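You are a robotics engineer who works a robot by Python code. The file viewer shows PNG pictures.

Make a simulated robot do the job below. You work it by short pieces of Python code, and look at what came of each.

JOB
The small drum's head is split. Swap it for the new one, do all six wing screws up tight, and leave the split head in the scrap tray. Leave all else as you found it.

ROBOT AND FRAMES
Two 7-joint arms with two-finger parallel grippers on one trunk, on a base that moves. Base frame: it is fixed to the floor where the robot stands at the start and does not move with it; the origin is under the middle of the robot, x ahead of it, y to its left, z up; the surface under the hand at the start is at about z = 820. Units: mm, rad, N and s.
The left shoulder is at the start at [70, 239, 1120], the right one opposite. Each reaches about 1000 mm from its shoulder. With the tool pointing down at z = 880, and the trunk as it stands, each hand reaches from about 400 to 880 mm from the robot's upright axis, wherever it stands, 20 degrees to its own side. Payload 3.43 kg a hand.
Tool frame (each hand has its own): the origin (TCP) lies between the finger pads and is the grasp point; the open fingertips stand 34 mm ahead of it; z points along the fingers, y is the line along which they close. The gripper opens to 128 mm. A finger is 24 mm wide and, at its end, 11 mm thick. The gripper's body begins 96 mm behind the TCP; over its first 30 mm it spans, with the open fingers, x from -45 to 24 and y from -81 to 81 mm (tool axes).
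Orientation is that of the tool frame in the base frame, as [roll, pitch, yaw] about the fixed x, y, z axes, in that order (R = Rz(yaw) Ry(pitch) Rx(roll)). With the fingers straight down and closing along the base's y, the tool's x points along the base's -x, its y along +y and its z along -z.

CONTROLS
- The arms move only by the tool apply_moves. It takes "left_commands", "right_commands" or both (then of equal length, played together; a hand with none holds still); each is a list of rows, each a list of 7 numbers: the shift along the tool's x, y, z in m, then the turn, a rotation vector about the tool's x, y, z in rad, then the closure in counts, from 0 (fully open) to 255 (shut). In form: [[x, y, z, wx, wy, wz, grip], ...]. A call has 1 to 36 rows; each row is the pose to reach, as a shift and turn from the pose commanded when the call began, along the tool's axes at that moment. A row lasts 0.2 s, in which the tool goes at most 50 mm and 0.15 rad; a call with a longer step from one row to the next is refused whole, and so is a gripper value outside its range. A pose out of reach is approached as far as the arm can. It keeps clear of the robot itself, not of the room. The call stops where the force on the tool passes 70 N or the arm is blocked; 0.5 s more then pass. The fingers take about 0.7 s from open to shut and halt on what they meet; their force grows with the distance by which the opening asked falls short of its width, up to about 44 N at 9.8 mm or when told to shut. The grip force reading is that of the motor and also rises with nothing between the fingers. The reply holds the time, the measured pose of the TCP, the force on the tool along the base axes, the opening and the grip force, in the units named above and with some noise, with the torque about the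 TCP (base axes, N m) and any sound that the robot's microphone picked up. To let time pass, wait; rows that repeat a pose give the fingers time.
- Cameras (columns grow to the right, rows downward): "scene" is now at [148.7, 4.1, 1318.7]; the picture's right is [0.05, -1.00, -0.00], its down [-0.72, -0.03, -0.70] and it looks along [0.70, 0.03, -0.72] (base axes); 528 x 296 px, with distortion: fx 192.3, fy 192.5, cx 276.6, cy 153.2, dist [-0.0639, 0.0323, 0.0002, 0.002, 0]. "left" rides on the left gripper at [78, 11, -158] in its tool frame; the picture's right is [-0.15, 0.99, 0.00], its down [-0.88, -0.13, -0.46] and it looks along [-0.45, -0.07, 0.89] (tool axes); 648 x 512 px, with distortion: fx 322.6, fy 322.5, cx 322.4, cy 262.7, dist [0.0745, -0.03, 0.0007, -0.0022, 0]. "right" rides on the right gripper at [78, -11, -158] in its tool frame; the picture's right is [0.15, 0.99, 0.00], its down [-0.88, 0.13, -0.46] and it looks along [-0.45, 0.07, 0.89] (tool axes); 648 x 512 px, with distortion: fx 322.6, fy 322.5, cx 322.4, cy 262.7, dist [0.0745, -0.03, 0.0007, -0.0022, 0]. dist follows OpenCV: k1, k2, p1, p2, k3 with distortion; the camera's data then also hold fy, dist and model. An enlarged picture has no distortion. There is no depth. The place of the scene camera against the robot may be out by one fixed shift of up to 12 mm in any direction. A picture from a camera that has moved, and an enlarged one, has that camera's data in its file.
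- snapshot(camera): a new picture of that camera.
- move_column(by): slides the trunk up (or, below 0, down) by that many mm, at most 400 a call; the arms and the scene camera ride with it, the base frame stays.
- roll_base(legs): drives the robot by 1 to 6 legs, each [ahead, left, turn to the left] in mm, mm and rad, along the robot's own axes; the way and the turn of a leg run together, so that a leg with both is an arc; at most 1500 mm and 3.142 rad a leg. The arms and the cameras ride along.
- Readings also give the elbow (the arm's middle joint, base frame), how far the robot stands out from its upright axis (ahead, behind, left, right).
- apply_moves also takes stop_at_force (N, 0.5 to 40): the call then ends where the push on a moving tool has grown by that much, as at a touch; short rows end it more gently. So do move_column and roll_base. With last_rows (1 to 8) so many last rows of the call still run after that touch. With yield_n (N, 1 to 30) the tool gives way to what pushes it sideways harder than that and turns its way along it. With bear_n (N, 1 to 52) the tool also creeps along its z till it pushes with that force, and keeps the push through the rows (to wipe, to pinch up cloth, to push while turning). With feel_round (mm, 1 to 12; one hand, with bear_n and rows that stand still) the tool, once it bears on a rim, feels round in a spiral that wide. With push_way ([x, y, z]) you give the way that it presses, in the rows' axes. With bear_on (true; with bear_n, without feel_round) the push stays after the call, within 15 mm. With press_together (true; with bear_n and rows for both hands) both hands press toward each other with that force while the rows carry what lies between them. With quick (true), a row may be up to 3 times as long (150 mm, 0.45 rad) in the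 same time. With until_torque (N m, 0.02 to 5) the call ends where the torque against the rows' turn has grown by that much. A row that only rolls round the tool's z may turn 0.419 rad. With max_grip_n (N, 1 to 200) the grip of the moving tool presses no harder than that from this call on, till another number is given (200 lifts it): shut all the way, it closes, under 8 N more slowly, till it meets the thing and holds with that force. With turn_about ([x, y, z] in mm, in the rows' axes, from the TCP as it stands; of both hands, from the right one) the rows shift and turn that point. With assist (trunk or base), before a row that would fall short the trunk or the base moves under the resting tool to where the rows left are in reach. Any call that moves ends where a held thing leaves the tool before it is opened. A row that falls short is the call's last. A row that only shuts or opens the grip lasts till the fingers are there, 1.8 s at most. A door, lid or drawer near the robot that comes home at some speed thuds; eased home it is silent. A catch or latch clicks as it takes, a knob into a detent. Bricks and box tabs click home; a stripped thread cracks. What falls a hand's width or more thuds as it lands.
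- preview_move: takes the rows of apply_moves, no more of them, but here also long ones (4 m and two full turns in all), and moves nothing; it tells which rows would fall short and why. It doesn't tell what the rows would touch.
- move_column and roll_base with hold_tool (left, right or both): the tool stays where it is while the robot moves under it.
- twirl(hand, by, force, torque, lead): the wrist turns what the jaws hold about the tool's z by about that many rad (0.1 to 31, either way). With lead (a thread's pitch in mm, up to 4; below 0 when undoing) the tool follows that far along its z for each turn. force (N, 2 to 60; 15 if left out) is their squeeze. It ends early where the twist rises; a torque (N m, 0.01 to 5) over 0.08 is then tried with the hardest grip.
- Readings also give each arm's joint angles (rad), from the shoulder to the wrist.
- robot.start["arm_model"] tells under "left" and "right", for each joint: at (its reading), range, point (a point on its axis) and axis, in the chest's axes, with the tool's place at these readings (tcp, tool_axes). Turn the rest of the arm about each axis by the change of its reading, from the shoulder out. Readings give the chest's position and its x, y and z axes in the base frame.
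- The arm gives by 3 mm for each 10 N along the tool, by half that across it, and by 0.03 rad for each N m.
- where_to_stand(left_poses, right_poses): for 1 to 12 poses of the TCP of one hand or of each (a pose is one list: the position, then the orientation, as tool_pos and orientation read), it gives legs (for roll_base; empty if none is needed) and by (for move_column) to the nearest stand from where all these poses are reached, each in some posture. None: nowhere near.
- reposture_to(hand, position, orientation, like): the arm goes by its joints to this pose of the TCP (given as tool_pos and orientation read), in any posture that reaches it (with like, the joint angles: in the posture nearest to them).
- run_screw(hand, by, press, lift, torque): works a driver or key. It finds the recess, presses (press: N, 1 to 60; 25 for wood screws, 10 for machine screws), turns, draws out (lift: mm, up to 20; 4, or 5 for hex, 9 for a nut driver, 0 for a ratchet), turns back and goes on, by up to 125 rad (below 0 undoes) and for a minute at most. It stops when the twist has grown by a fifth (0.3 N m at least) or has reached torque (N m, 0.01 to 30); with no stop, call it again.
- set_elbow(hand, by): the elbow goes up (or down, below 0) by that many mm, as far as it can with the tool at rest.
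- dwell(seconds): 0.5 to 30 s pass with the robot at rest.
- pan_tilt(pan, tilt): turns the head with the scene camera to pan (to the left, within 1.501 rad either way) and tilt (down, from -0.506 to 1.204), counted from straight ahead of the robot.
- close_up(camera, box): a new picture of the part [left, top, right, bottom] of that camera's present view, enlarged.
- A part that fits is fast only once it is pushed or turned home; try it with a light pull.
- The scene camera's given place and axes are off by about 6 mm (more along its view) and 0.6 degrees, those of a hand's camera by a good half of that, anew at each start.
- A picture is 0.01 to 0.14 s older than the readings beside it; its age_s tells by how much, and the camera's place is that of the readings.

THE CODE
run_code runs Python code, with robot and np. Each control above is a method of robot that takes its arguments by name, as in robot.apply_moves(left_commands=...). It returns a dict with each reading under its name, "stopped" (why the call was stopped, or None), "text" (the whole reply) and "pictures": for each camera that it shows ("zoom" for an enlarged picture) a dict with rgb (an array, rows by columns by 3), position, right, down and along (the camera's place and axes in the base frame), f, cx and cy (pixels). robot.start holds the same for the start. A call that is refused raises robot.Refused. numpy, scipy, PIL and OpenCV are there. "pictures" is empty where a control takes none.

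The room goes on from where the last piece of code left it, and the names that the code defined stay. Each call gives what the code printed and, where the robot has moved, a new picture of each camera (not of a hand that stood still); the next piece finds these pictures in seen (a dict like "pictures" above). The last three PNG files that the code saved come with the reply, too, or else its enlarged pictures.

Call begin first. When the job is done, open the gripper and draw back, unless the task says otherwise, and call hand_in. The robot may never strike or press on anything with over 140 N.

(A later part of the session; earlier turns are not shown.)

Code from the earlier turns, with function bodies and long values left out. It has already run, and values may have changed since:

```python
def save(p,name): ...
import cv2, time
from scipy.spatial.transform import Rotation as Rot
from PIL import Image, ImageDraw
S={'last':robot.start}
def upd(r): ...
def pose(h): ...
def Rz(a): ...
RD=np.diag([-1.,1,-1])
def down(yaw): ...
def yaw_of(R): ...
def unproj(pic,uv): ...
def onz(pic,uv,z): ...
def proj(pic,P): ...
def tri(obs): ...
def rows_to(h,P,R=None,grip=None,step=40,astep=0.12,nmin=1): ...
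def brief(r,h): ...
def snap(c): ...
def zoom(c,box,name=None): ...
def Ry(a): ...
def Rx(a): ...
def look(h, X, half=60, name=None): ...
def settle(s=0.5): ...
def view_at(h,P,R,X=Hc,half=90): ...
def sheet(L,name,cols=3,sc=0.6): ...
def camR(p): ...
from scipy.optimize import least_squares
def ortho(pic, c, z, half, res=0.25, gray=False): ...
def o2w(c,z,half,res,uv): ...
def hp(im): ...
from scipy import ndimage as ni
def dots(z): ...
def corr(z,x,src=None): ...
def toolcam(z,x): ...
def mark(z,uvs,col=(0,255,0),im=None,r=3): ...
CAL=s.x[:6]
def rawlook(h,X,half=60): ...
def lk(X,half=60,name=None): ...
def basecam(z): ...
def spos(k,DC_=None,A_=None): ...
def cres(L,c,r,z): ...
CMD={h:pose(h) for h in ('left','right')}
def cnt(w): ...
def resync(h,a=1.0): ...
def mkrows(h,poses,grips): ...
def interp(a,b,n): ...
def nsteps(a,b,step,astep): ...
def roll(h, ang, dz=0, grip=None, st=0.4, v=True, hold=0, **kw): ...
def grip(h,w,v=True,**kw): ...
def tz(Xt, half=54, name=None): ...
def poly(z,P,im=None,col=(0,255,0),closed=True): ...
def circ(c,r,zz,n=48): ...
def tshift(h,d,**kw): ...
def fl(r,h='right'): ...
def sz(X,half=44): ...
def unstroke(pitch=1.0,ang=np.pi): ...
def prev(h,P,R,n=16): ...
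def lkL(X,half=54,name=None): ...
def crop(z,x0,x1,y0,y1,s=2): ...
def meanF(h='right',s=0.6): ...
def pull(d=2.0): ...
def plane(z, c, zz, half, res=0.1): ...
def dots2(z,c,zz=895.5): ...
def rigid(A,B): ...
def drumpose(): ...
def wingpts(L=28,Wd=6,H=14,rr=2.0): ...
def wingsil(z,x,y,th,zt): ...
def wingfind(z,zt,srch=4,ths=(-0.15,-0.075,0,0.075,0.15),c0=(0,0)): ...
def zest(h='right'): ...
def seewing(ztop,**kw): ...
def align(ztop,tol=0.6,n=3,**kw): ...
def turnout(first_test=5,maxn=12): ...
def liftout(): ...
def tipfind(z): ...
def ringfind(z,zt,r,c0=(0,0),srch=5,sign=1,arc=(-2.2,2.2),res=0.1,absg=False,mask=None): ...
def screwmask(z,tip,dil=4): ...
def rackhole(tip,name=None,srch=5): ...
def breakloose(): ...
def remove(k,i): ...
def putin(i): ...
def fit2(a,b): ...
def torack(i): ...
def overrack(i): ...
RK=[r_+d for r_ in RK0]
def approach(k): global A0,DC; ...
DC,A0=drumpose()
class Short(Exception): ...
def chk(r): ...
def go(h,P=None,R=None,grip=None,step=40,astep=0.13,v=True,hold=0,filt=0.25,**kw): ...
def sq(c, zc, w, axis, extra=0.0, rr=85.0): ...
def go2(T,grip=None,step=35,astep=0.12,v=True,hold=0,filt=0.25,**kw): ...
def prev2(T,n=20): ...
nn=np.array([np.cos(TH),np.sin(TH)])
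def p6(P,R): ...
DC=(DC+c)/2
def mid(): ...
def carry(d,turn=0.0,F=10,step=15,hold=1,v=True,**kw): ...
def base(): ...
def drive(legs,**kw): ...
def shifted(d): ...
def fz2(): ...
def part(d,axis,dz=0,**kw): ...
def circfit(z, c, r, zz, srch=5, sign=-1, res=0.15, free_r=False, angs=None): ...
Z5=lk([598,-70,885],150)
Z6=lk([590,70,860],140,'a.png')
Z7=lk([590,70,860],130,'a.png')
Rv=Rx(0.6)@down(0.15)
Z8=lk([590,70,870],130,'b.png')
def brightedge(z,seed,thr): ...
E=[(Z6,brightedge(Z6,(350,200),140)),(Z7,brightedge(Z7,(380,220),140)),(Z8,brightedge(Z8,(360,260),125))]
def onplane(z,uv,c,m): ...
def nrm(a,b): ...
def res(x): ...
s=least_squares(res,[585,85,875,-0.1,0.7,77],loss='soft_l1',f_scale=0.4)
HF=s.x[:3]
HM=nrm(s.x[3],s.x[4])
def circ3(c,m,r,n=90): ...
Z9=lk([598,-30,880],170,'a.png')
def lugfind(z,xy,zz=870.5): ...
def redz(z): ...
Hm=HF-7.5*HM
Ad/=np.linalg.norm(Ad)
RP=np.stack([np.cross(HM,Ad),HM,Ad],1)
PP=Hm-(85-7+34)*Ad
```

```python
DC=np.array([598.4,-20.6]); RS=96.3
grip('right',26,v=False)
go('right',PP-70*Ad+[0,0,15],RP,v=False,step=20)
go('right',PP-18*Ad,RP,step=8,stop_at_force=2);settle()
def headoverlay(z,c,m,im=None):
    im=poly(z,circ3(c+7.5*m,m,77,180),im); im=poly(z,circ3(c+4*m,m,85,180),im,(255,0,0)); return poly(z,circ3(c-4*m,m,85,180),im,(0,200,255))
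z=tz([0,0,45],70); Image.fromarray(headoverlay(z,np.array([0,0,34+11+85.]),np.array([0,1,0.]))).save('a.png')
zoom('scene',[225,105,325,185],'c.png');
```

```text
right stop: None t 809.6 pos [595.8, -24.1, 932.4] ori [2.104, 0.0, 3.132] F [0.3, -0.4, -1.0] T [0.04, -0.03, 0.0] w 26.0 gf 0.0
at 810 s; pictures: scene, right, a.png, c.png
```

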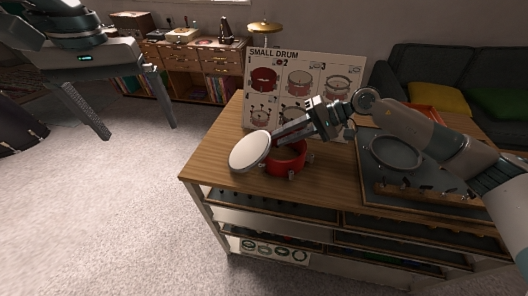

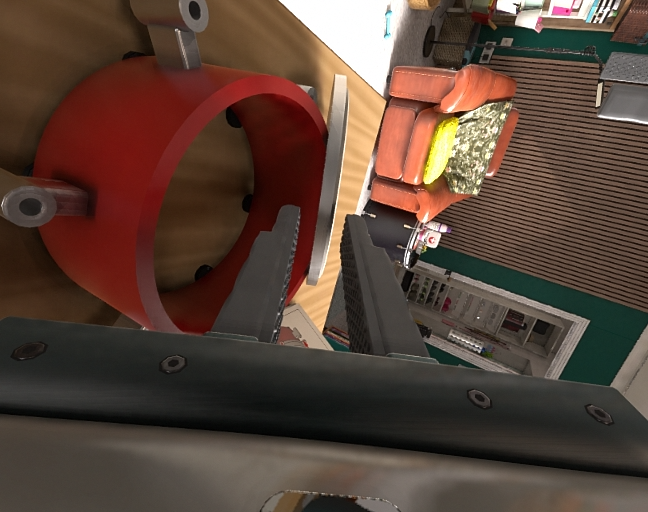

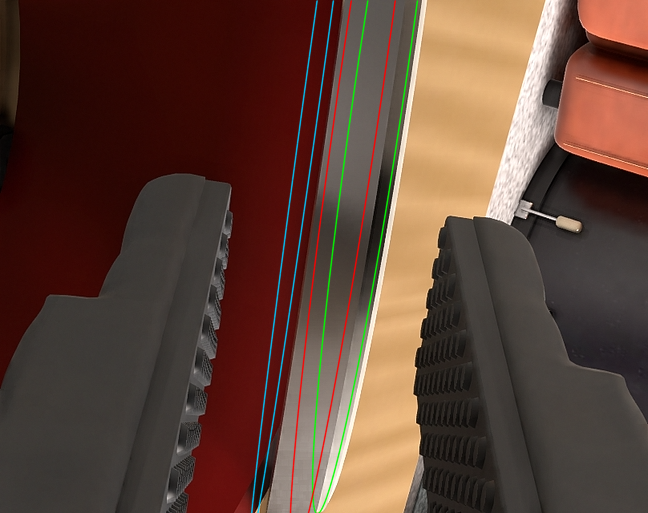

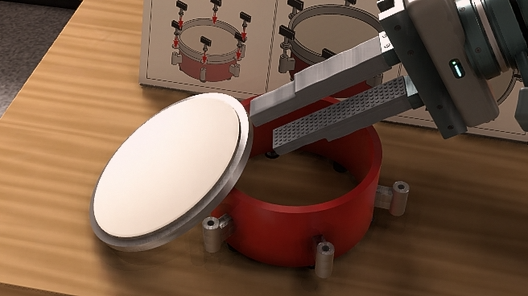

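```python
c0=np.array([0,1.2,130.]); m0=np.array([0,1,0.])
def ringends(c,m):
    p=toolcam(dict(robot.start['pictures']['right']),CAL); P=circ3(c,m,85,360); uv=proj(p,P)
    return tz(P[uv[:,1].argmin()]),tz(P[uv[:,1].argmax()])
za,zb=ringends(c0,m0)
Image.fromarray(headoverlay(za,c0,m0)).save('a.png');Image.fromarray(headoverlay(zb,c0,m0)).save('b.png')
```

```text
at 810 s; pictures: a.png, b.png
```

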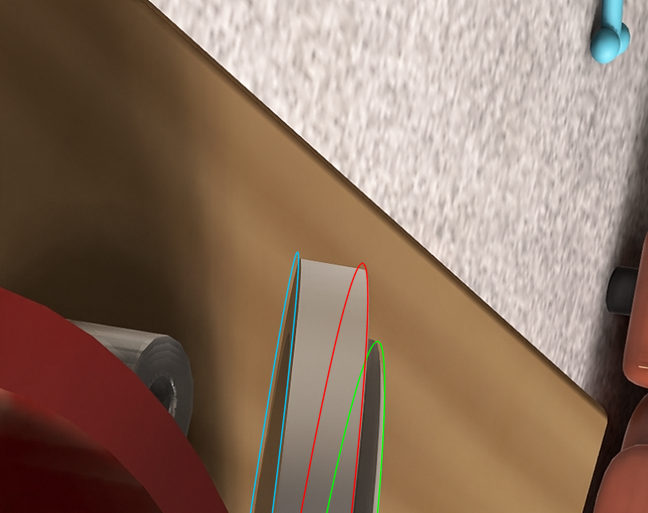

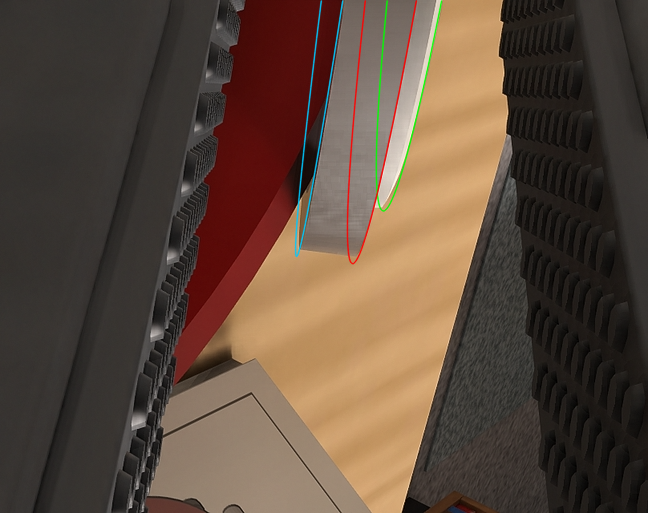

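```python
r=tshift('right',[0,1.3,19],step=4,stop_at_force=2)
grip('right',16,v=False); settle()
z=tz([0,0,34],54,'a.png')
r=grip('right',0,max_grip_n=12); print(meanF())
r=upd(robot.apply_moves(right_commands=[[0,0,0,0,0,0,255]]*4,max_grip_n=200)); brief(r,'right')
zoom('scene',[225,105,325,185],'c.png');
z=tz([0,0,34],54,'b.png')
```

```text
right stop: None t 811.5 pos [596.2, -7.4, 923.9] ori [2.104, 0.0, 3.132] F [0.5, -0.3, -0.2] T [-0.01, -0.04, 0.0] w 26.0 gf 0.0
right stop: None t 813.9 pos [596.4, -7.1, 923.6] ori [2.097, -0.004, 3.132] F [0.3, 0.9, 0.4] T [-0.03, -0.01, -0.01] w 7.7 gf 14.8
(array([-0.2, -0.3,  0.4]), array([-0.1 , -0.01,  0.  ]))
right stop: None t 815.3 pos [597.6, -6.9, 924.0] ori [2.097, -0.004, 3.132] F [-0.6, -0.4, 0.3] T [-0.06, 0.03, 0.02] w 7.7 gf 14.4
at 815 s; pictures: scene, right, a.png, c.png, b.png
```

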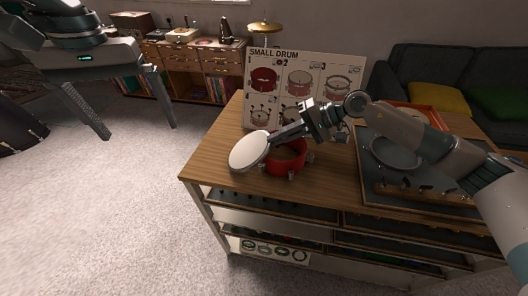

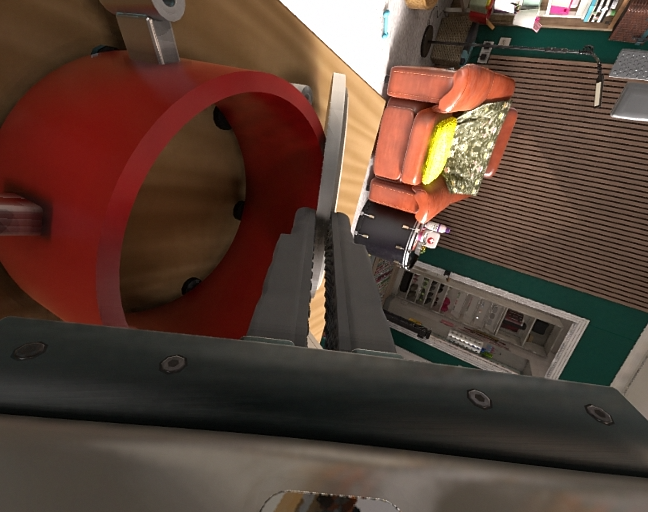

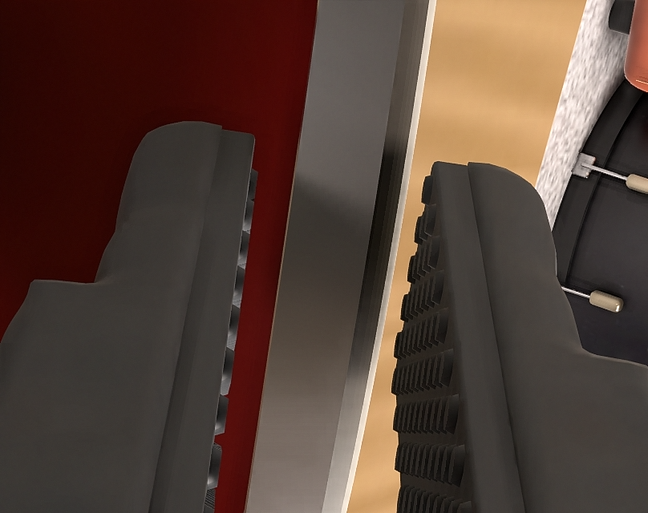

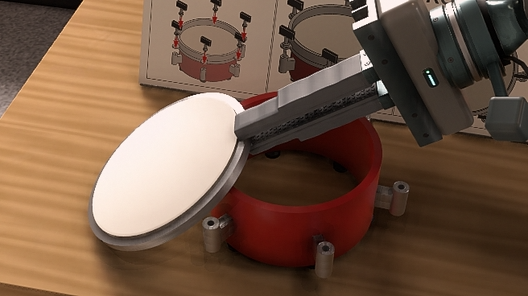

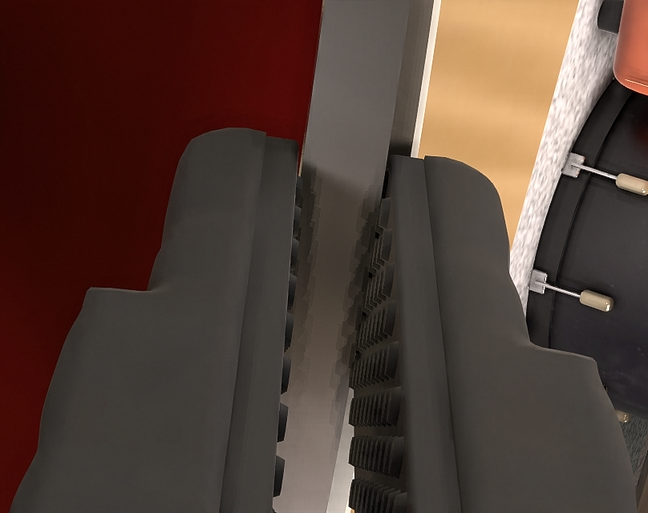

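```python
r=upd(robot.apply_moves(right_commands=[[0,0,0,0,0,0,cnt(12)]],max_grip_n=200)); brief(r,'right')
r=grip('right',0); r=settle(); brief(r,'right')
z=tz([0,0,34],54,'b.png')
```

```text
right stop: None t 815.9 pos [597.7, -6.5, 924.2] ori [2.097, -0.004, 3.132] F [0.1, 0.8, 0.6] T [0.0, -0.03, 0.02] w 11.6 gf 0.1
right stop: None t 816.5 pos [598.0, -5.7, 924.4] ori [2.097, -0.005, 3.132] F [-0.1, 0.1, 0.8] T [0.02, -0.04, 0.01] w 6.8 gf 44.2
right stop: None t 817.0 pos [598.0, -5.7, 924.4] ori [2.097, -0.005, 3.132] F [0.8, 0.0, 0.4] T [0.05, 0.0, -0.01] w 6.8 gf 43.8
at 817 s; pictures: scene, b.png
```

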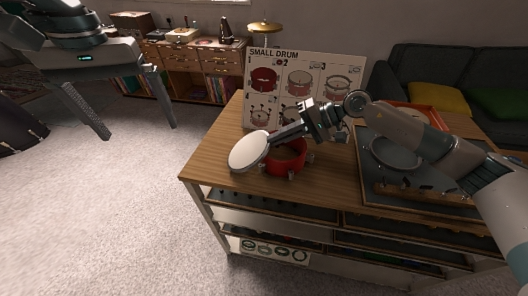

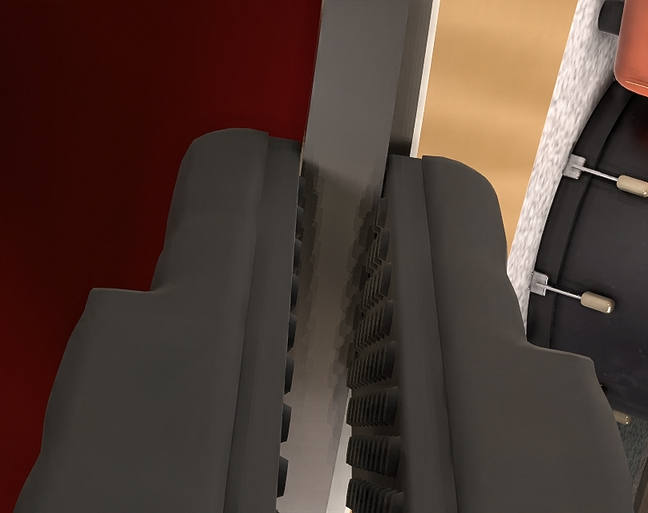

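```python
g0=snap('right')
r=tshift('right',[0,8,0],step=1.5); print(meanF(s=2))
g1=snap('right')
c0=np.array([0,0,34-6.5+85.])
za,zb=ringends(c0,m0)
sheet([headoverlay(za,c0,m0),headoverlay(zb,c0,m0)],'a.png',cols=2,sc=0.9)
zoom('scene',[225,105,325,185],'c.png');
```

```text
right stop: None t 818.5 pos [596.2, -0.8, 930.6] ori [2.099, -0.005, 3.132] F [0.2, -0.1, -0.6] T [-0.04, 0.02, 0.01] w 6.8 gf 43.6
(array([ 0.2, -0.6, -0.4]), array([-0.09,  0.02,  0.02]))
at 821 s; pictures: scene, right, a.png, c.png
```

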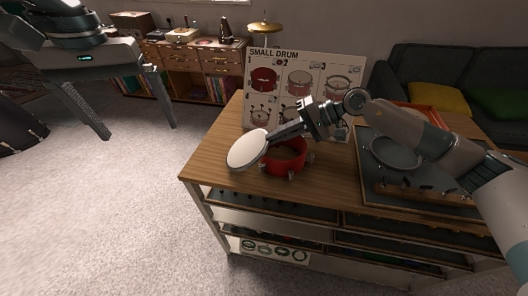

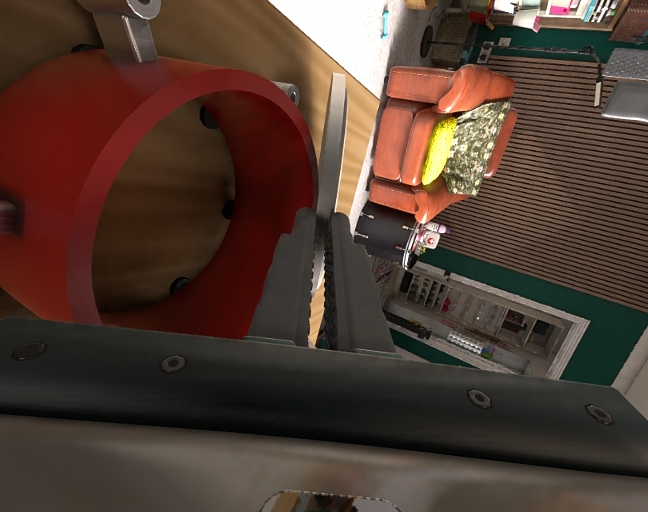

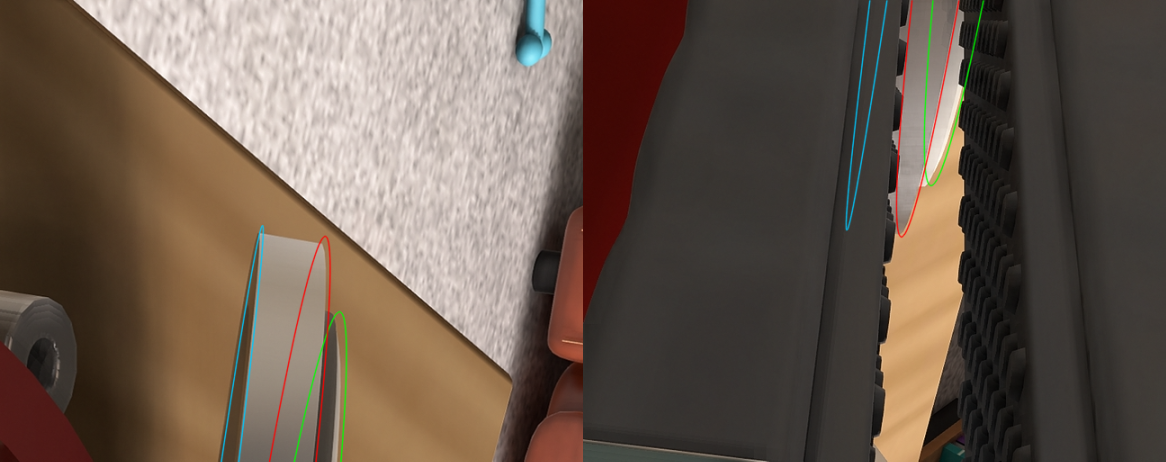

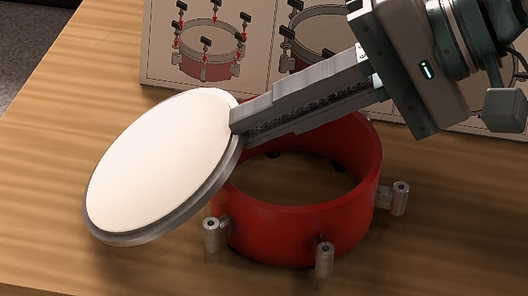

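```python
CH=np.array([-0.5,-0.4,113.8]); TL=0.10
Rl=Rx(np.pi/2-TL)@RD
def headpose(c,R=Rl): return np.array(c,float)-R@CH
p=CMD['right'][0]
go('right',p+[0,0,50],step=5,v=False)
go('right',headpose([DC[0],DC[1]+30,960],Rx(np.pi/2-0.3)@RD),Rx(np.pi/2-0.3)@RD,step=6,astep=0.03,v=False)
go('right',headpose([*DC,935]),Rl,step=5,astep=0.025)
print(S['last']['right_elbow'],S['last']['right_joint angles'])
```

```text
right stop: stopped in row 12 (right hand): the arm was blocked (forearm on something outside); the commanded pose is now the measured one t 831.0 pos [600.4, -137.8, 959.5] ori [1.665, 0.025, 3.135] F [0.9, 0.3, -1.2] T [-0.06, 0.02, -0.02] w 6.8 gf 44.0
Traceback (most recent call last):
  File "code95", line 8, in <module>
    go('right',headpose([*DC,935]),Rl,step=5,astep=0.025)
    ~~^^^^^^^^^^^^^^^^^^^^^^^^^^^^^^^^^^^^^^^^^^^^^^^^^^^
  File "code64", line 16, in go
    if r['stopped'] and not kw: raise Short(r['stopped'])
                                ^^^^^^^^^^^^^^^^^^^^^^^^^
Short: stopped in row 12 (right hand): the arm was blocked (forearm on something outside); the commanded pose is now the measured one
at 831 s; hardest press of base, trunk or arm so far: 72 N; pictures: scene, right
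```

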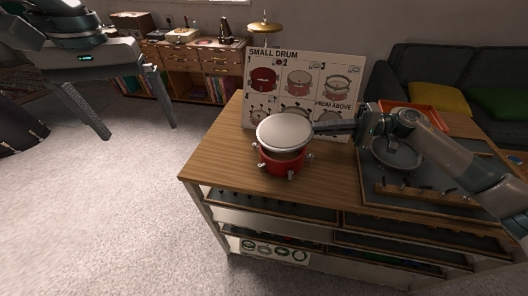

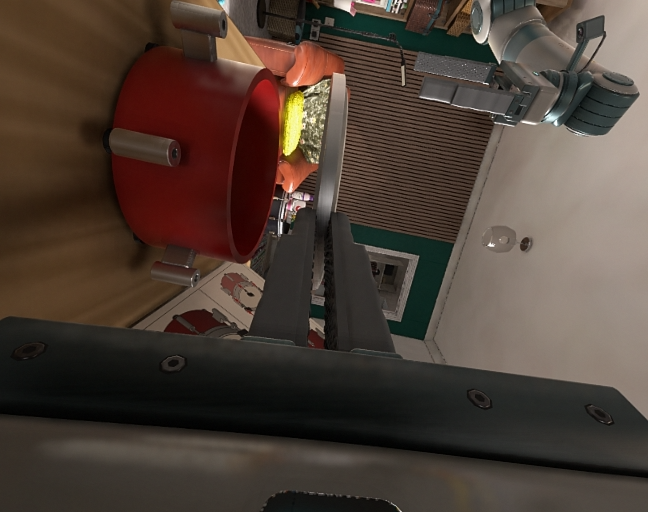

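```python
print(S['last']['text'])
upd(robot.pan_tilt(pan=-0.7,tilt=0.85))
zoom('scene',[200,70,400,230],'c.png');
```

```text
clock: 831.0
left_tool_pos: [480.1, 300.6, 1077.8]
left_orientation: [3.141, 0.002, -2.843]
left_contact_force: [0.5, 0.1, -0.3]
left_torque: [-0.03, -0.02, -0.03]
left_grip_width: 127.4
left_gripper_force: 0.0
left_joint angles: [1.92, 0.981, -1.428, 2.082, -1.182, 1.841, -1.674]
left_elbow: [321.5, 584.1, 1212.5]
right_tool_pos: [600.4, -137.8, 959.5]
right_orientation: [1.665, 0.025, 3.135]
right_contact_force: [0.9, 0.3, -1.2]
right_torque: [-0.06, 0.02, -0.02]
right_grip_width: 6.8
right_gripper_force: 44.0
right_joint angles: [0.82, 0.871, -0.812, 1.719, -0.686, 0.97, -2.875]
right_elbow: [307.4, -545.5, 936.2]
right joints allow a turn about the tool's z of: [6.283, -0.349]
the right forearm leant on something, up to 72 N
trunk travel left (down, up): [-599.0, 341.0]
robot x, y, heading: [8.5, 3.3, 0.002]
stands out: [646.0, 299.0, 651.0, 639.0]
chest position: [10.7, 6.2, 1117.2]
chest axes: [[1.0, 0.0037, -0.0035], [-0.0037, 1.0, -0.0002], [0.0035, 0.0002, 1.0]]
head pan, tilt: [-0.002, 0.799]
hardest press of base, trunk or arm so far: 72 N
stops so far: 1
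stopped in row 12 (right hand): the arm was blocked (forearm on something outside); the commanded pose is now the measured one
at 832 s; hardest press of base, trunk or arm so far: 72 N; pictures: scene, c.png
```

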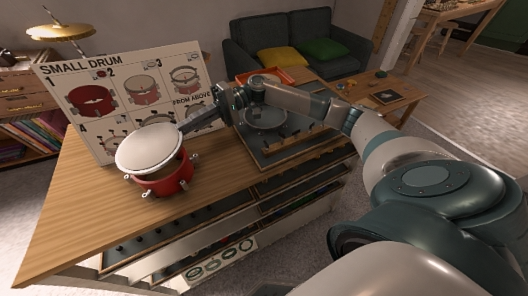

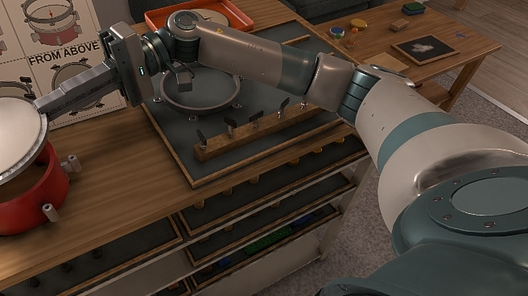

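```python
go('right',CMD['right'][0]+[0,0,45],step=5)
print(S['last']['right_elbow'],S['last']['right_joint angles'])
zoom('scene',[240,100,350,185],'c.png');
AM=robot.start['arm_model']
def fk(h,q,chest=None,cax=None):
    m=AM[h]; R=np.eye(3); t=np.zeros(3); pts=[]
    for i in range(7):
        p=np.array(m['point'][i]); a=np.array(m['axis'][i]); pts.append(R@p+t)
        Ri=Rot.from_rotvec(a/np.linalg.norm(a)*(q[i]-m['at'][i])).as_matrix(); t=t+R@(p-Ri@p); R=R@Ri
    P=R@np.array(m['tcp'])+t; Rt=R@np.array(m['tool_axes']).T
    C=np.array(S['last']['chest axes']).T if cax is None else cax; c=np.array(S['last']['chest position']) if chest is None else chest
    return C@P+c,C@Rt,np.array(pts)@C.T+c
P,R,pts=fk('right',S['last']['right_joint angles']); print(P,pose('right')[0],Rot.from_matrix(R.T@pose('right')[1]).magnitude(),pts)
def ik(h,P,R,elz,chest,q0):
    rg=np.array(AM[h]['range'])
    def f(q):
        p,r,pts=fk(h,q,chest); return np.r_[p-P,300*Rot.from_matrix(R.T@r).as_rotvec(),0.02*(pts[3][2]-elz)]
    s=least_squares(f,np.clip(q0,rg[:,0]+.06,rg[:,1]-.06),bounds=(rg[:,0]+0.05,rg[:,1]-0.05)); return s.x,np.linalg.norm(s.fun[:6]),fk(h,s.x,chest)[2]
q0=np.array(S['last']['right_joint angles'])
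for up in (0,100,200):
    for yw in (0.3,0,-0.3,-0.6):
        R_=Rz(yw)@Rl; q,e,pts=ik('right',headpose([*DC,895],R_),R_,1150,np.array(S['last']['chest position'])+[0,0,up],q0)
        print(up,yw,round(e,1),q,'elbow',pts[3].round(),'wrist',pts[5].round())
```

```text
right stop: None t 834.6 pos [600.9, -137.2, 1003.1] ori [1.665, 0.025, 3.136] F [0.0, 0.6, -0.1] T [-0.07, 0.0, 0.01] w 6.8 gf 44.2
[317.9, -543.2, 943.4] [0.853, 0.864, -0.744, 1.754, -0.731, 0.99, -2.747]
[ 596.803 -136.474 1004.522] [ 600.9 -137.2 1003.1] 0.0042707795070840845 [[  77.104 -156.519 1117.465]
 [  77.421 -232.619 1117.468]
 [ 140.696 -330.065 1062.68 ]
 [ 316.813 -543.064  941.683]
 [ 420.253 -502.911  960.514]
 [ 595.516 -371.42  1026.852]
 [ 595.844 -316.665 1021.658]]
0 0.3 0.2 [ 0.849  0.555 -0.651  1.244 -0.836  1.555 -2.952] elbow [ 377. -440.  890.] wrist [ 701. -353.  931.]
0 0 0.2 [ 0.758  0.84  -0.836  1.656 -0.689  0.992 -2.952] elbow [ 304. -534.  912.] wrist [ 598. -369.  931.]
0 -0.3 0.2 [ 0.727  1.04  -1.01   2.005 -0.651  0.424 -2.952] elbow [ 252. -587.  949.] wrist [ 495. -353.  931.]
0 -0.6 0.0 [ 1.77   0.93  -2.516  2.299 -1.23  -0.719 -2.207] elbow [ 350. -563. 1146.] wrist [ 402. -308.  930.]
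100 0.3 11.1 [ 0.651  0.203 -0.001  1.109 -1.442  1.957 -2.952] elbow [ 358. -318.  904.] wrist [ 693. -352.  938.]
100 0 0.2 [ 0.473  0.578 -0.433  1.491 -1.029  1.272 -2.952] elbow [ 272. -455.  905.] wrist [ 598. -369.  931.]
100 -0.3 0.2 [ 0.356  0.826 -0.652  1.839 -0.919  0.646 -2.952] elbow [ 209. -534.  941.] wrist [ 495. -353.  931.]
100 -0.6 0.0 [ 1.405  0.925 -2.32   2.116 -1.417 -0.71  -2.186] elbow [ 348. -559. 1150.] wrist [ 402. -308.  930.]
200 0.3 65.6 [ 0.544  0.168  0.054  1.127 -1.571  1.936 -2.952] elbow [ 324. -305.  973.] wrist [ 660. -348.  979.]
200 0 26.0 [ 0.354  0.165  0.134  1.35  -1.57   1.733 -2.952] elbow [ 254. -307.  933.] wrist [ 587. -365.  952.]
200 -0.3 0.4 [ 0.114  0.27   0.006  1.607 -1.451  1.284 -2.952] elbow [ 157. -347.  911.] wrist [ 495. -353.  931.]
200 -0.6 0.2 [ 0.007  0.639 -0.49   1.877 -1.226  0.404 -2.952] elbow [ 110. -476.  965.] wrist [ 402. -308.  931.]
at 835 s; hardest press of base, trunk or arm so far: 72 N; pictures: scene, right, c.png
```

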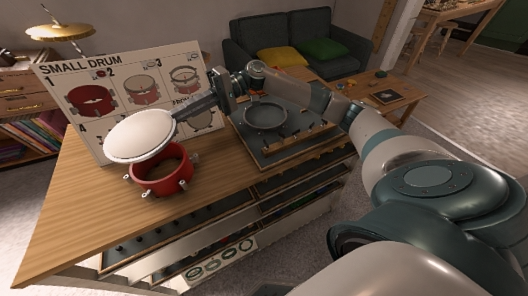

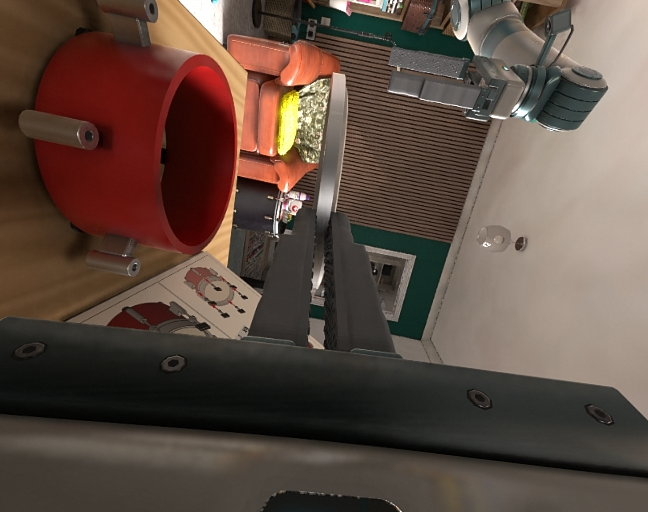

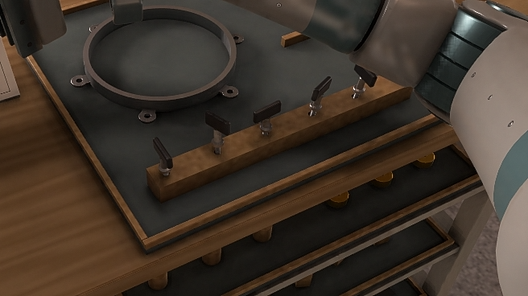

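```python
upd(robot.pan_tilt(pan=1.45,tilt=0.95)); pa=snap('scene'); Image.fromarray(cv2.resize(pa['rgb'],None,fx=1.5,fy=1.5,interpolation=cv2.INTER_CUBIC)).save('a.png')
upd(robot.pan_tilt(pan=0.0,tilt=0.8))
save(snap('left'),'b.png')
```

```text
at 839 s; hardest press of base, trunk or arm so far: 72 N; pictures: scene, a.png, b.png
```

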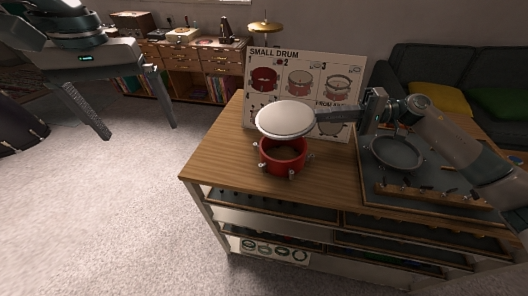

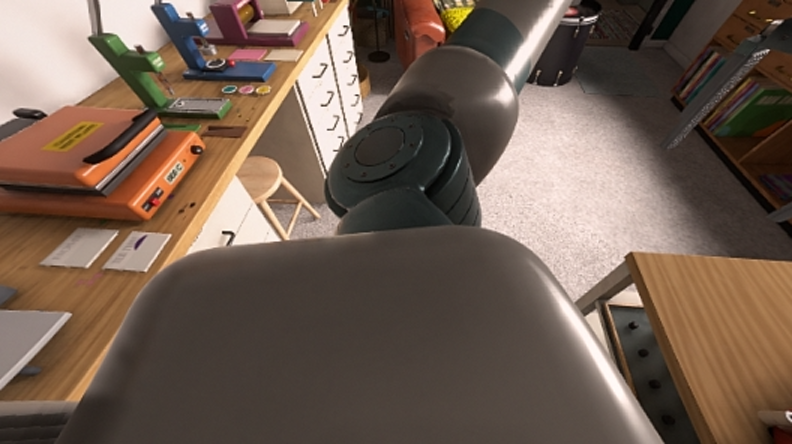

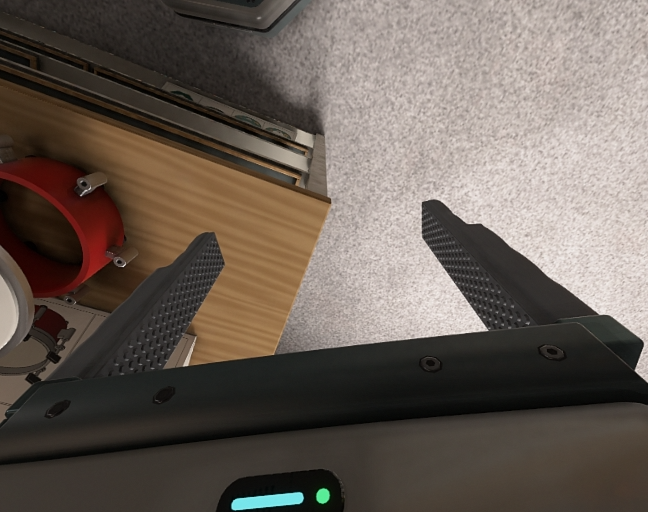

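```python
def headc(): 
    p,R=pose('right'); return p+R@CH
r=drive([[5,177,-0.3]]); print(headc(),r['right_elbow'])
r=drive([[5,177,-0.3]]); print(headc(),r['right_elbow'])
```

```text
left stop: None t 841.0 pos [575.8, 323.0, 1075.4] ori [-3.14, -0.001, -3.139] F [0.6, -0.2, 0.5] T [0.02, 0.03, 0.02] w 127.4 gf 0.0
right stop: None t 841.0 pos [562.1, -131.4, 1002.8] ori [1.665, 0.027, 2.839] F [0.8, -0.2, -0.9] T [-0.05, 0.01, -0.02] w 6.8 gf 43.6
base [ 37.2  179.    -0.29] n,t 3.638799021925239 182.78839991005458
[596.614 -23.526 991.715] [170.3, -438.4, 942.4]
left stop: None t 842.9 pos [677.6, 318.7, 1077.3] ori [3.141, -0.002, 2.849] F [-0.4, -0.5, 0.3] T [0.0, 0.06, 0.02] w 127.4 gf 0.1
right stop: None t 842.9 pos [529.7, -112.3, 1001.9] ori [1.665, 0.026, 2.544] F [0.1, 0.1, -0.7] T [-0.04, 0.02, 0.0] w 6.8 gf 44.2
base [116.9   337.4    -0.591] n,t 52.841687286312954 353.1460407320681
[594.077 -19.114 990.814] [66.3, -292.2, 941.8]
at 843 s; hardest press of base, trunk or arm so far: 72 N; pictures: scene, right, left
```

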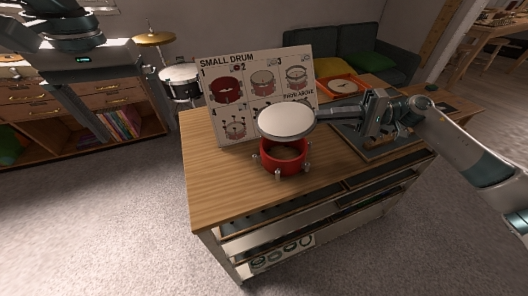

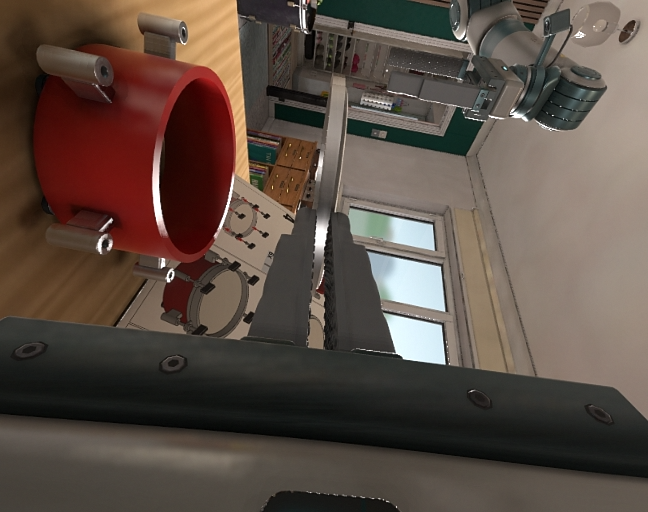

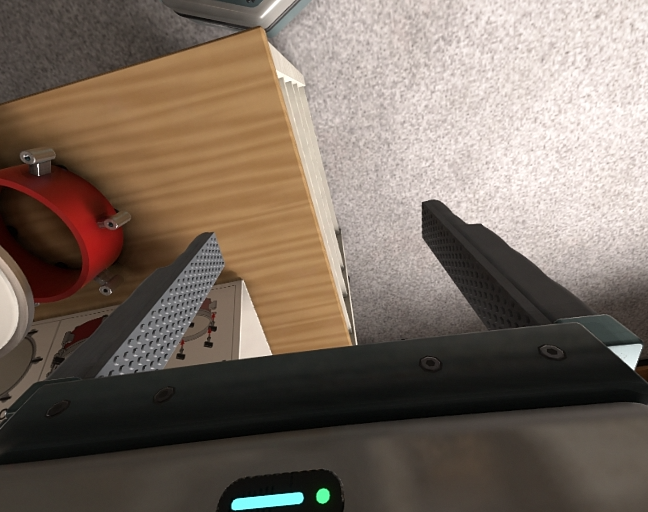

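```python
def segd(a,b,p):
    t=np.clip((p-a)@(b-a)/((b-a)@(b-a)),0,1); return np.linalg.norm(a+t*(b-a)-p)
def clear():
    P,R,pts=fk('right',S['last']['right_joint angles']); ch=[pts[3],pts[4],pts[5],P-96*R[:,2]]
    d=min(segd(ch[i],ch[i+1],np.r_[k,892]) for i in range(3) for k in RK)
    print('elbow',pts[3].round(),'wrist',pts[5].round(),'wrist n',round(pts[5][:2]@nn),'axis-to-screw',round(d),'q',S['last']['right_joint angles'])
resync('right'); Rl2=Rz(-0.85)@Rl
go('right',headpose([*DC,985],Rl2),Rl2,step=5,astep=0.025); clear()
go('right',headpose([*DC,950],Rl2),Rl2,step=5,astep=0.025); clear()
go('right',headpose([*DC,920],Rl2),Rl2,step=4,astep=0.025,stop_at_force=3); clear()
zoom('scene',[235,95,435,205],'c.png');
```

```text
right stop: None t 845.7 pos [512.7, -95.8, 998.7] ori [1.672, 0.0, 2.291] F [0.3, -0.1, 0.1] T [-0.03, 0.02, -0.02] w 6.8 gf 43.9
elbow [   4. -295.  958.] wrist [ 333. -247. 1024.] wrist n 372 axis-to-screw 185 q [0.777, 1.011, -0.791, 2.037, -0.899, 0.581, -2.538]
right stop: None t 847.7 pos [512.1, -96.2, 963.5] ori [1.67, 0.0, 2.291] F [0.0, 0.3, -0.4] T [-0.02, 0.0, -0.01] w 6.8 gf 44.5
elbow [   2. -285.  936.] wrist [ 334. -248.  988.] wrist n 373 axis-to-screw 162 q [0.693, 0.983, -0.768, 2.005, -0.892, 0.592, -2.627]
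right stop: None t 849.7 pos [513.4, -95.3, 932.3] ori [1.67, 0.002, 2.291] F [0.0, -0.3, -0.7] T [0.0, 0.06, 0.0] w 6.8 gf 44.2
elbow [  -1. -278.  921.] wrist [ 334. -246.  958.] wrist n 373 axis-to-screw 148 q [0.639, 0.965, -0.771, 1.977, -0.873, 0.592, -2.714]
at 850 s; hardest press of base, trunk or arm so far: 72 N; pictures: scene, right, c.png
```

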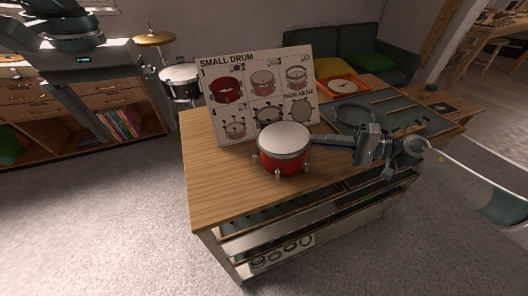

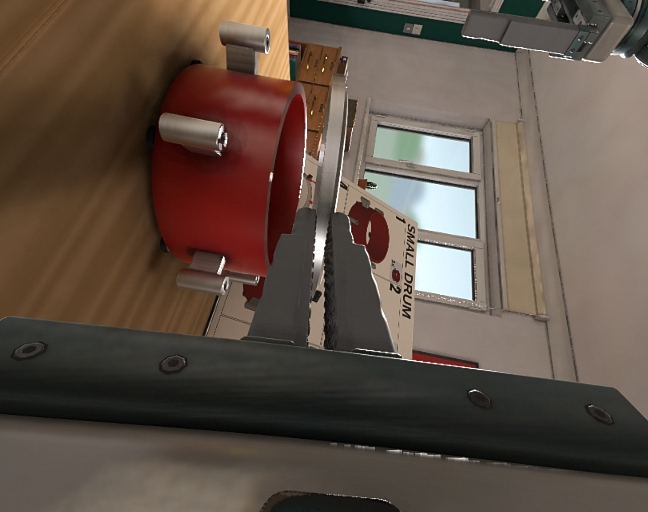

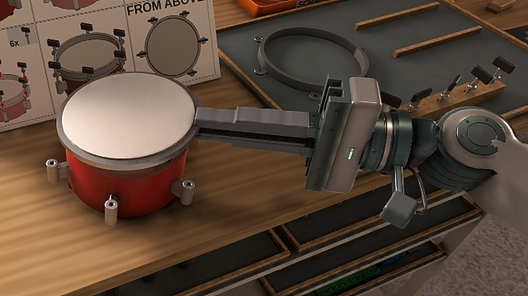

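```python
hb=base()[2]
go('left',[620,150,1090],down(-0.7),v=False)
RLv=Rz(-0.9)@Ry(0.25)@RD
cam=np.r_[DC,1230]+np.r_[-15*np.cos(-0.9),-15*np.sin(-0.9),0]
Pl=cam-RLv@np.array([78,11,-158.]); print(Pl,prev('left',Pl,RLv))
go('left',Pl,RLv,step=20); settle()
LT=lkL([*DC,890],150,'a.png')
```

```text
[ 603.139  -44.268 1057.614] every row is in reach
left stop: None t 853.9 pos [601.5, -44.4, 1056.7] ori [-3.138, -0.251, 2.245] F [1.1, 0.1, 0.2] T [0.0, 0.04, 0.02] w 127.4 gf 0.0
at 854 s; hardest press of base, trunk or arm so far: 72 N; pictures: scene, left, a.png
```

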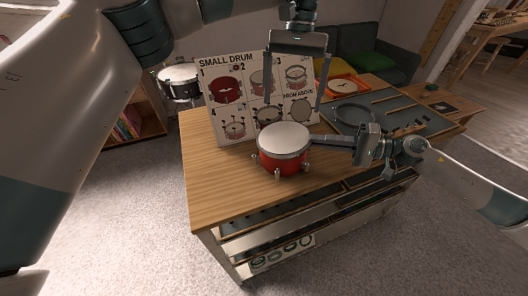

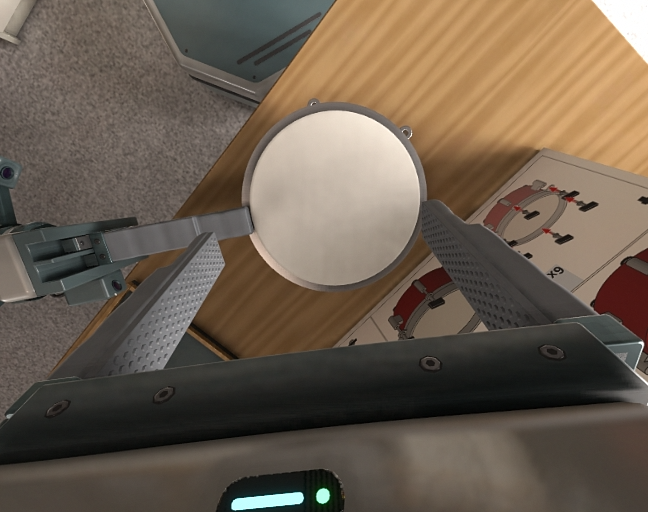

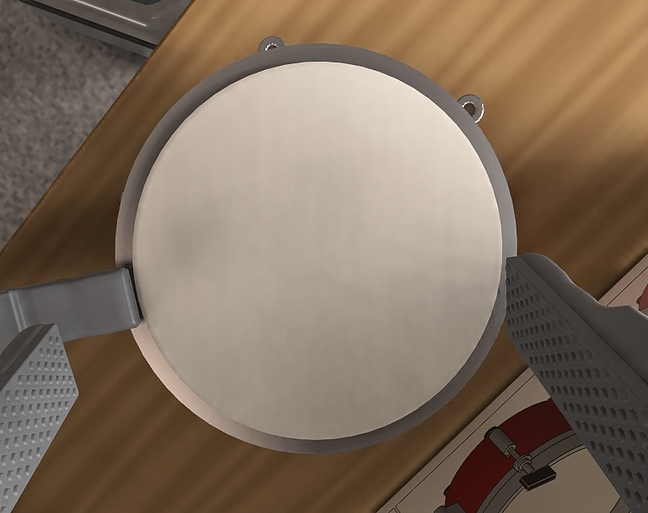

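```python
go('right',headpose([*DC,911],Rl2),Rl2,step=2,stop_at_force=2); settle()
def drumoverlay(z,c=None,a=None,im=None):
    c=DC if c is None else c
    im=poly(z,circ(c,75.4,894,180),im,(255,255,0))
    for k in 'ABCDEF': im=poly(z,circ(spos(k,c,a),7,870),im,(255,0,255))
    return im
p,R=pose('right'); ex=R[:,0]; ez=R[:,2]*[1,1,0]; ez/=np.linalg.norm(ez)
za=lk(np.r_[DC,890]+75*ex-25*ez,54); zb=lk(np.r_[DC,885]-60*ex-45*ez,54)
ZS=[za,zb]
for z,nm in ((za,'a.png'),(zb,'b.png')):
    im=drumoverlay(z); Image.fromarray(headoverlay(z,p+R@CH,R[:,1],im)).save(nm)
LT=lkL([*DC,890],150,'c.png')
```

```text
right stop: None t 856.3 pos [511.4, -94.9, 922.5] ori [1.67, 0.0, 2.291] F [0.6, 0.1, 0.4] T [-0.06, 0.06, 0.01] w 6.8 gf 43.7
at 857 s; hardest press of base, trunk or arm so far: 72 N; pictures: scene, right, a.png, b.png, c.png
```

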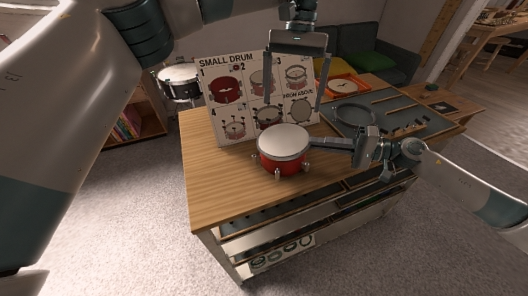

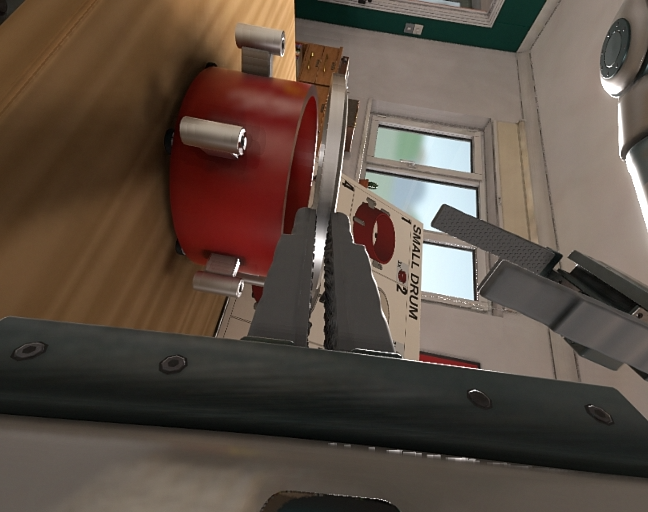

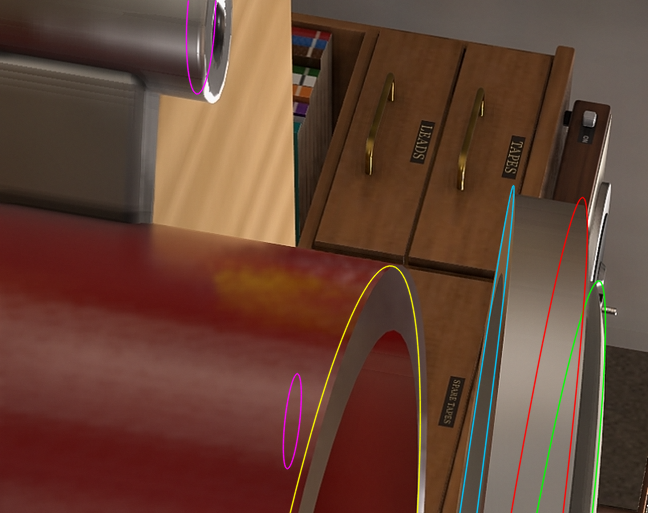

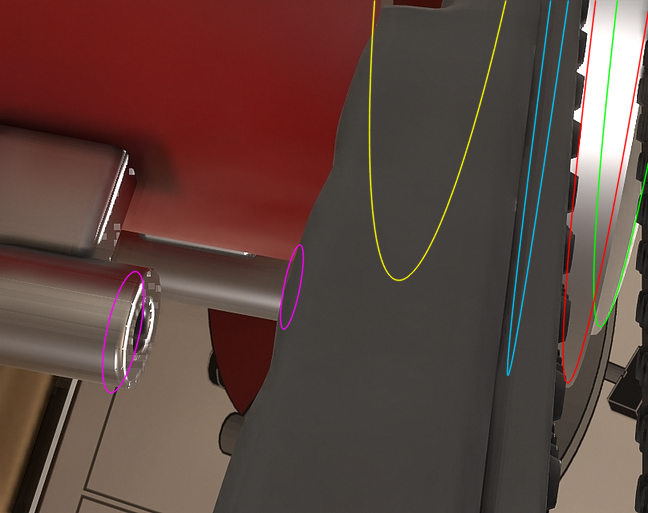

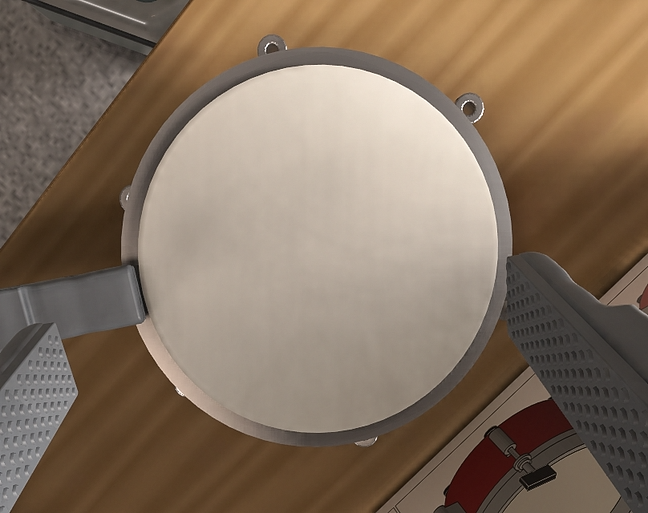

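```python
def topcheck(z,zc,m):
    e=brightedge(z,(330,250),125)
    def res(x): c=np.r_[x[:2],zc+7.5]; return np.linalg.norm(onplane(z,e,c,m)-c,axis=1)-x[2]
    s=least_squares(res,[*DC,77],loss='cauchy',f_scale=0.3); return s.x[:2]-7.5*m[:2],s.x[2],np.mean(np.abs(s.fun)<0.6)
print(topcheck(LT,headc()[2],R[:,1]),headc())
edge={'C':[(272,34.5),(257.5,48),(286,44)],'D':[(484.5,108),(470,93),(480,118),(457,100)],'B':[(120,198),(124,188),(123,208)],'F':[(366,447),(356,444),(376,441)]}
def res(x):
    o=[]
    for k,uv in edge.items():
        a=A0+x[2]+np.radians(60)*'EDCBAF'.index(k); c=x[:2]+x[3]*np.array([np.cos(a),np.sin(a)])
        o+=list(np.linalg.norm(onz(LT,uv,872)[:,:2]-c,axis=1)-7*x[3]/96.3)
    return o
s=least_squares(res,[*DC,0,96.3]); print(s.x,np.round(s.fun,1))
```

```text
(array([596.048, -22.824]), np.float64(77.76777749244283), np.float64(0.4939759036144578)) [597.42  -20.916 910.831]
[597.112 -22.12    0.008  96.178] [-0.1  0.2 -0.1  0.3 -0.1 -0.2 -0.  -0.1  0.1 -0.1  0.   0.  -0. ]
at 857 s; hardest press of base, trunk or arm so far: 72 N; pictures: none, as the robot has not moved
```

```python
go('right',CMD['right'][0]+[1.2,0.7,0],filt=0,v=False)
r=go('right',CMD['right'][0]+[0,0,-20],step=1.2,stop_at_force=1.5,filt=0); print(meanF(),headc()); clear()
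p,R=pose('right')
za=lk(np.r_[DC,890]+75*ex-25*ez,54,'a.png')
LT=lkL([*DC,890],150,'c.png')
zoom('scene',[240,110,340,185],'b.png');
```

```text
right stop: stopped in row 16 (right hand): the force on the tool changed by as much as was asked; the commanded pose now lies on the row's line, as far along as the tool got t 861.3 pos [515.1, -94.6, 906.7] ori [1.665, 0.001, 2.29] F [0.5, 0.5, 0.2] T [0.06, -0.07, 0.07] w 6.8 gf 43.9
(array([-0.3,  0.2, -0.6]), array([ 0.02, -0.02,  0.  ])) [600.644 -20.472 895.598]
elbow [  -1. -271.  903.] wrist [ 335. -247.  932.] wrist n 375 axis-to-screw 138 q [0.59, 0.935, -0.757, 1.946, -0.874, 0.604, -2.768]
at 862 s; hardest press of base, trunk or arm so far: 72 N; pictures: scene, right, a.png, c.png, b.png
```

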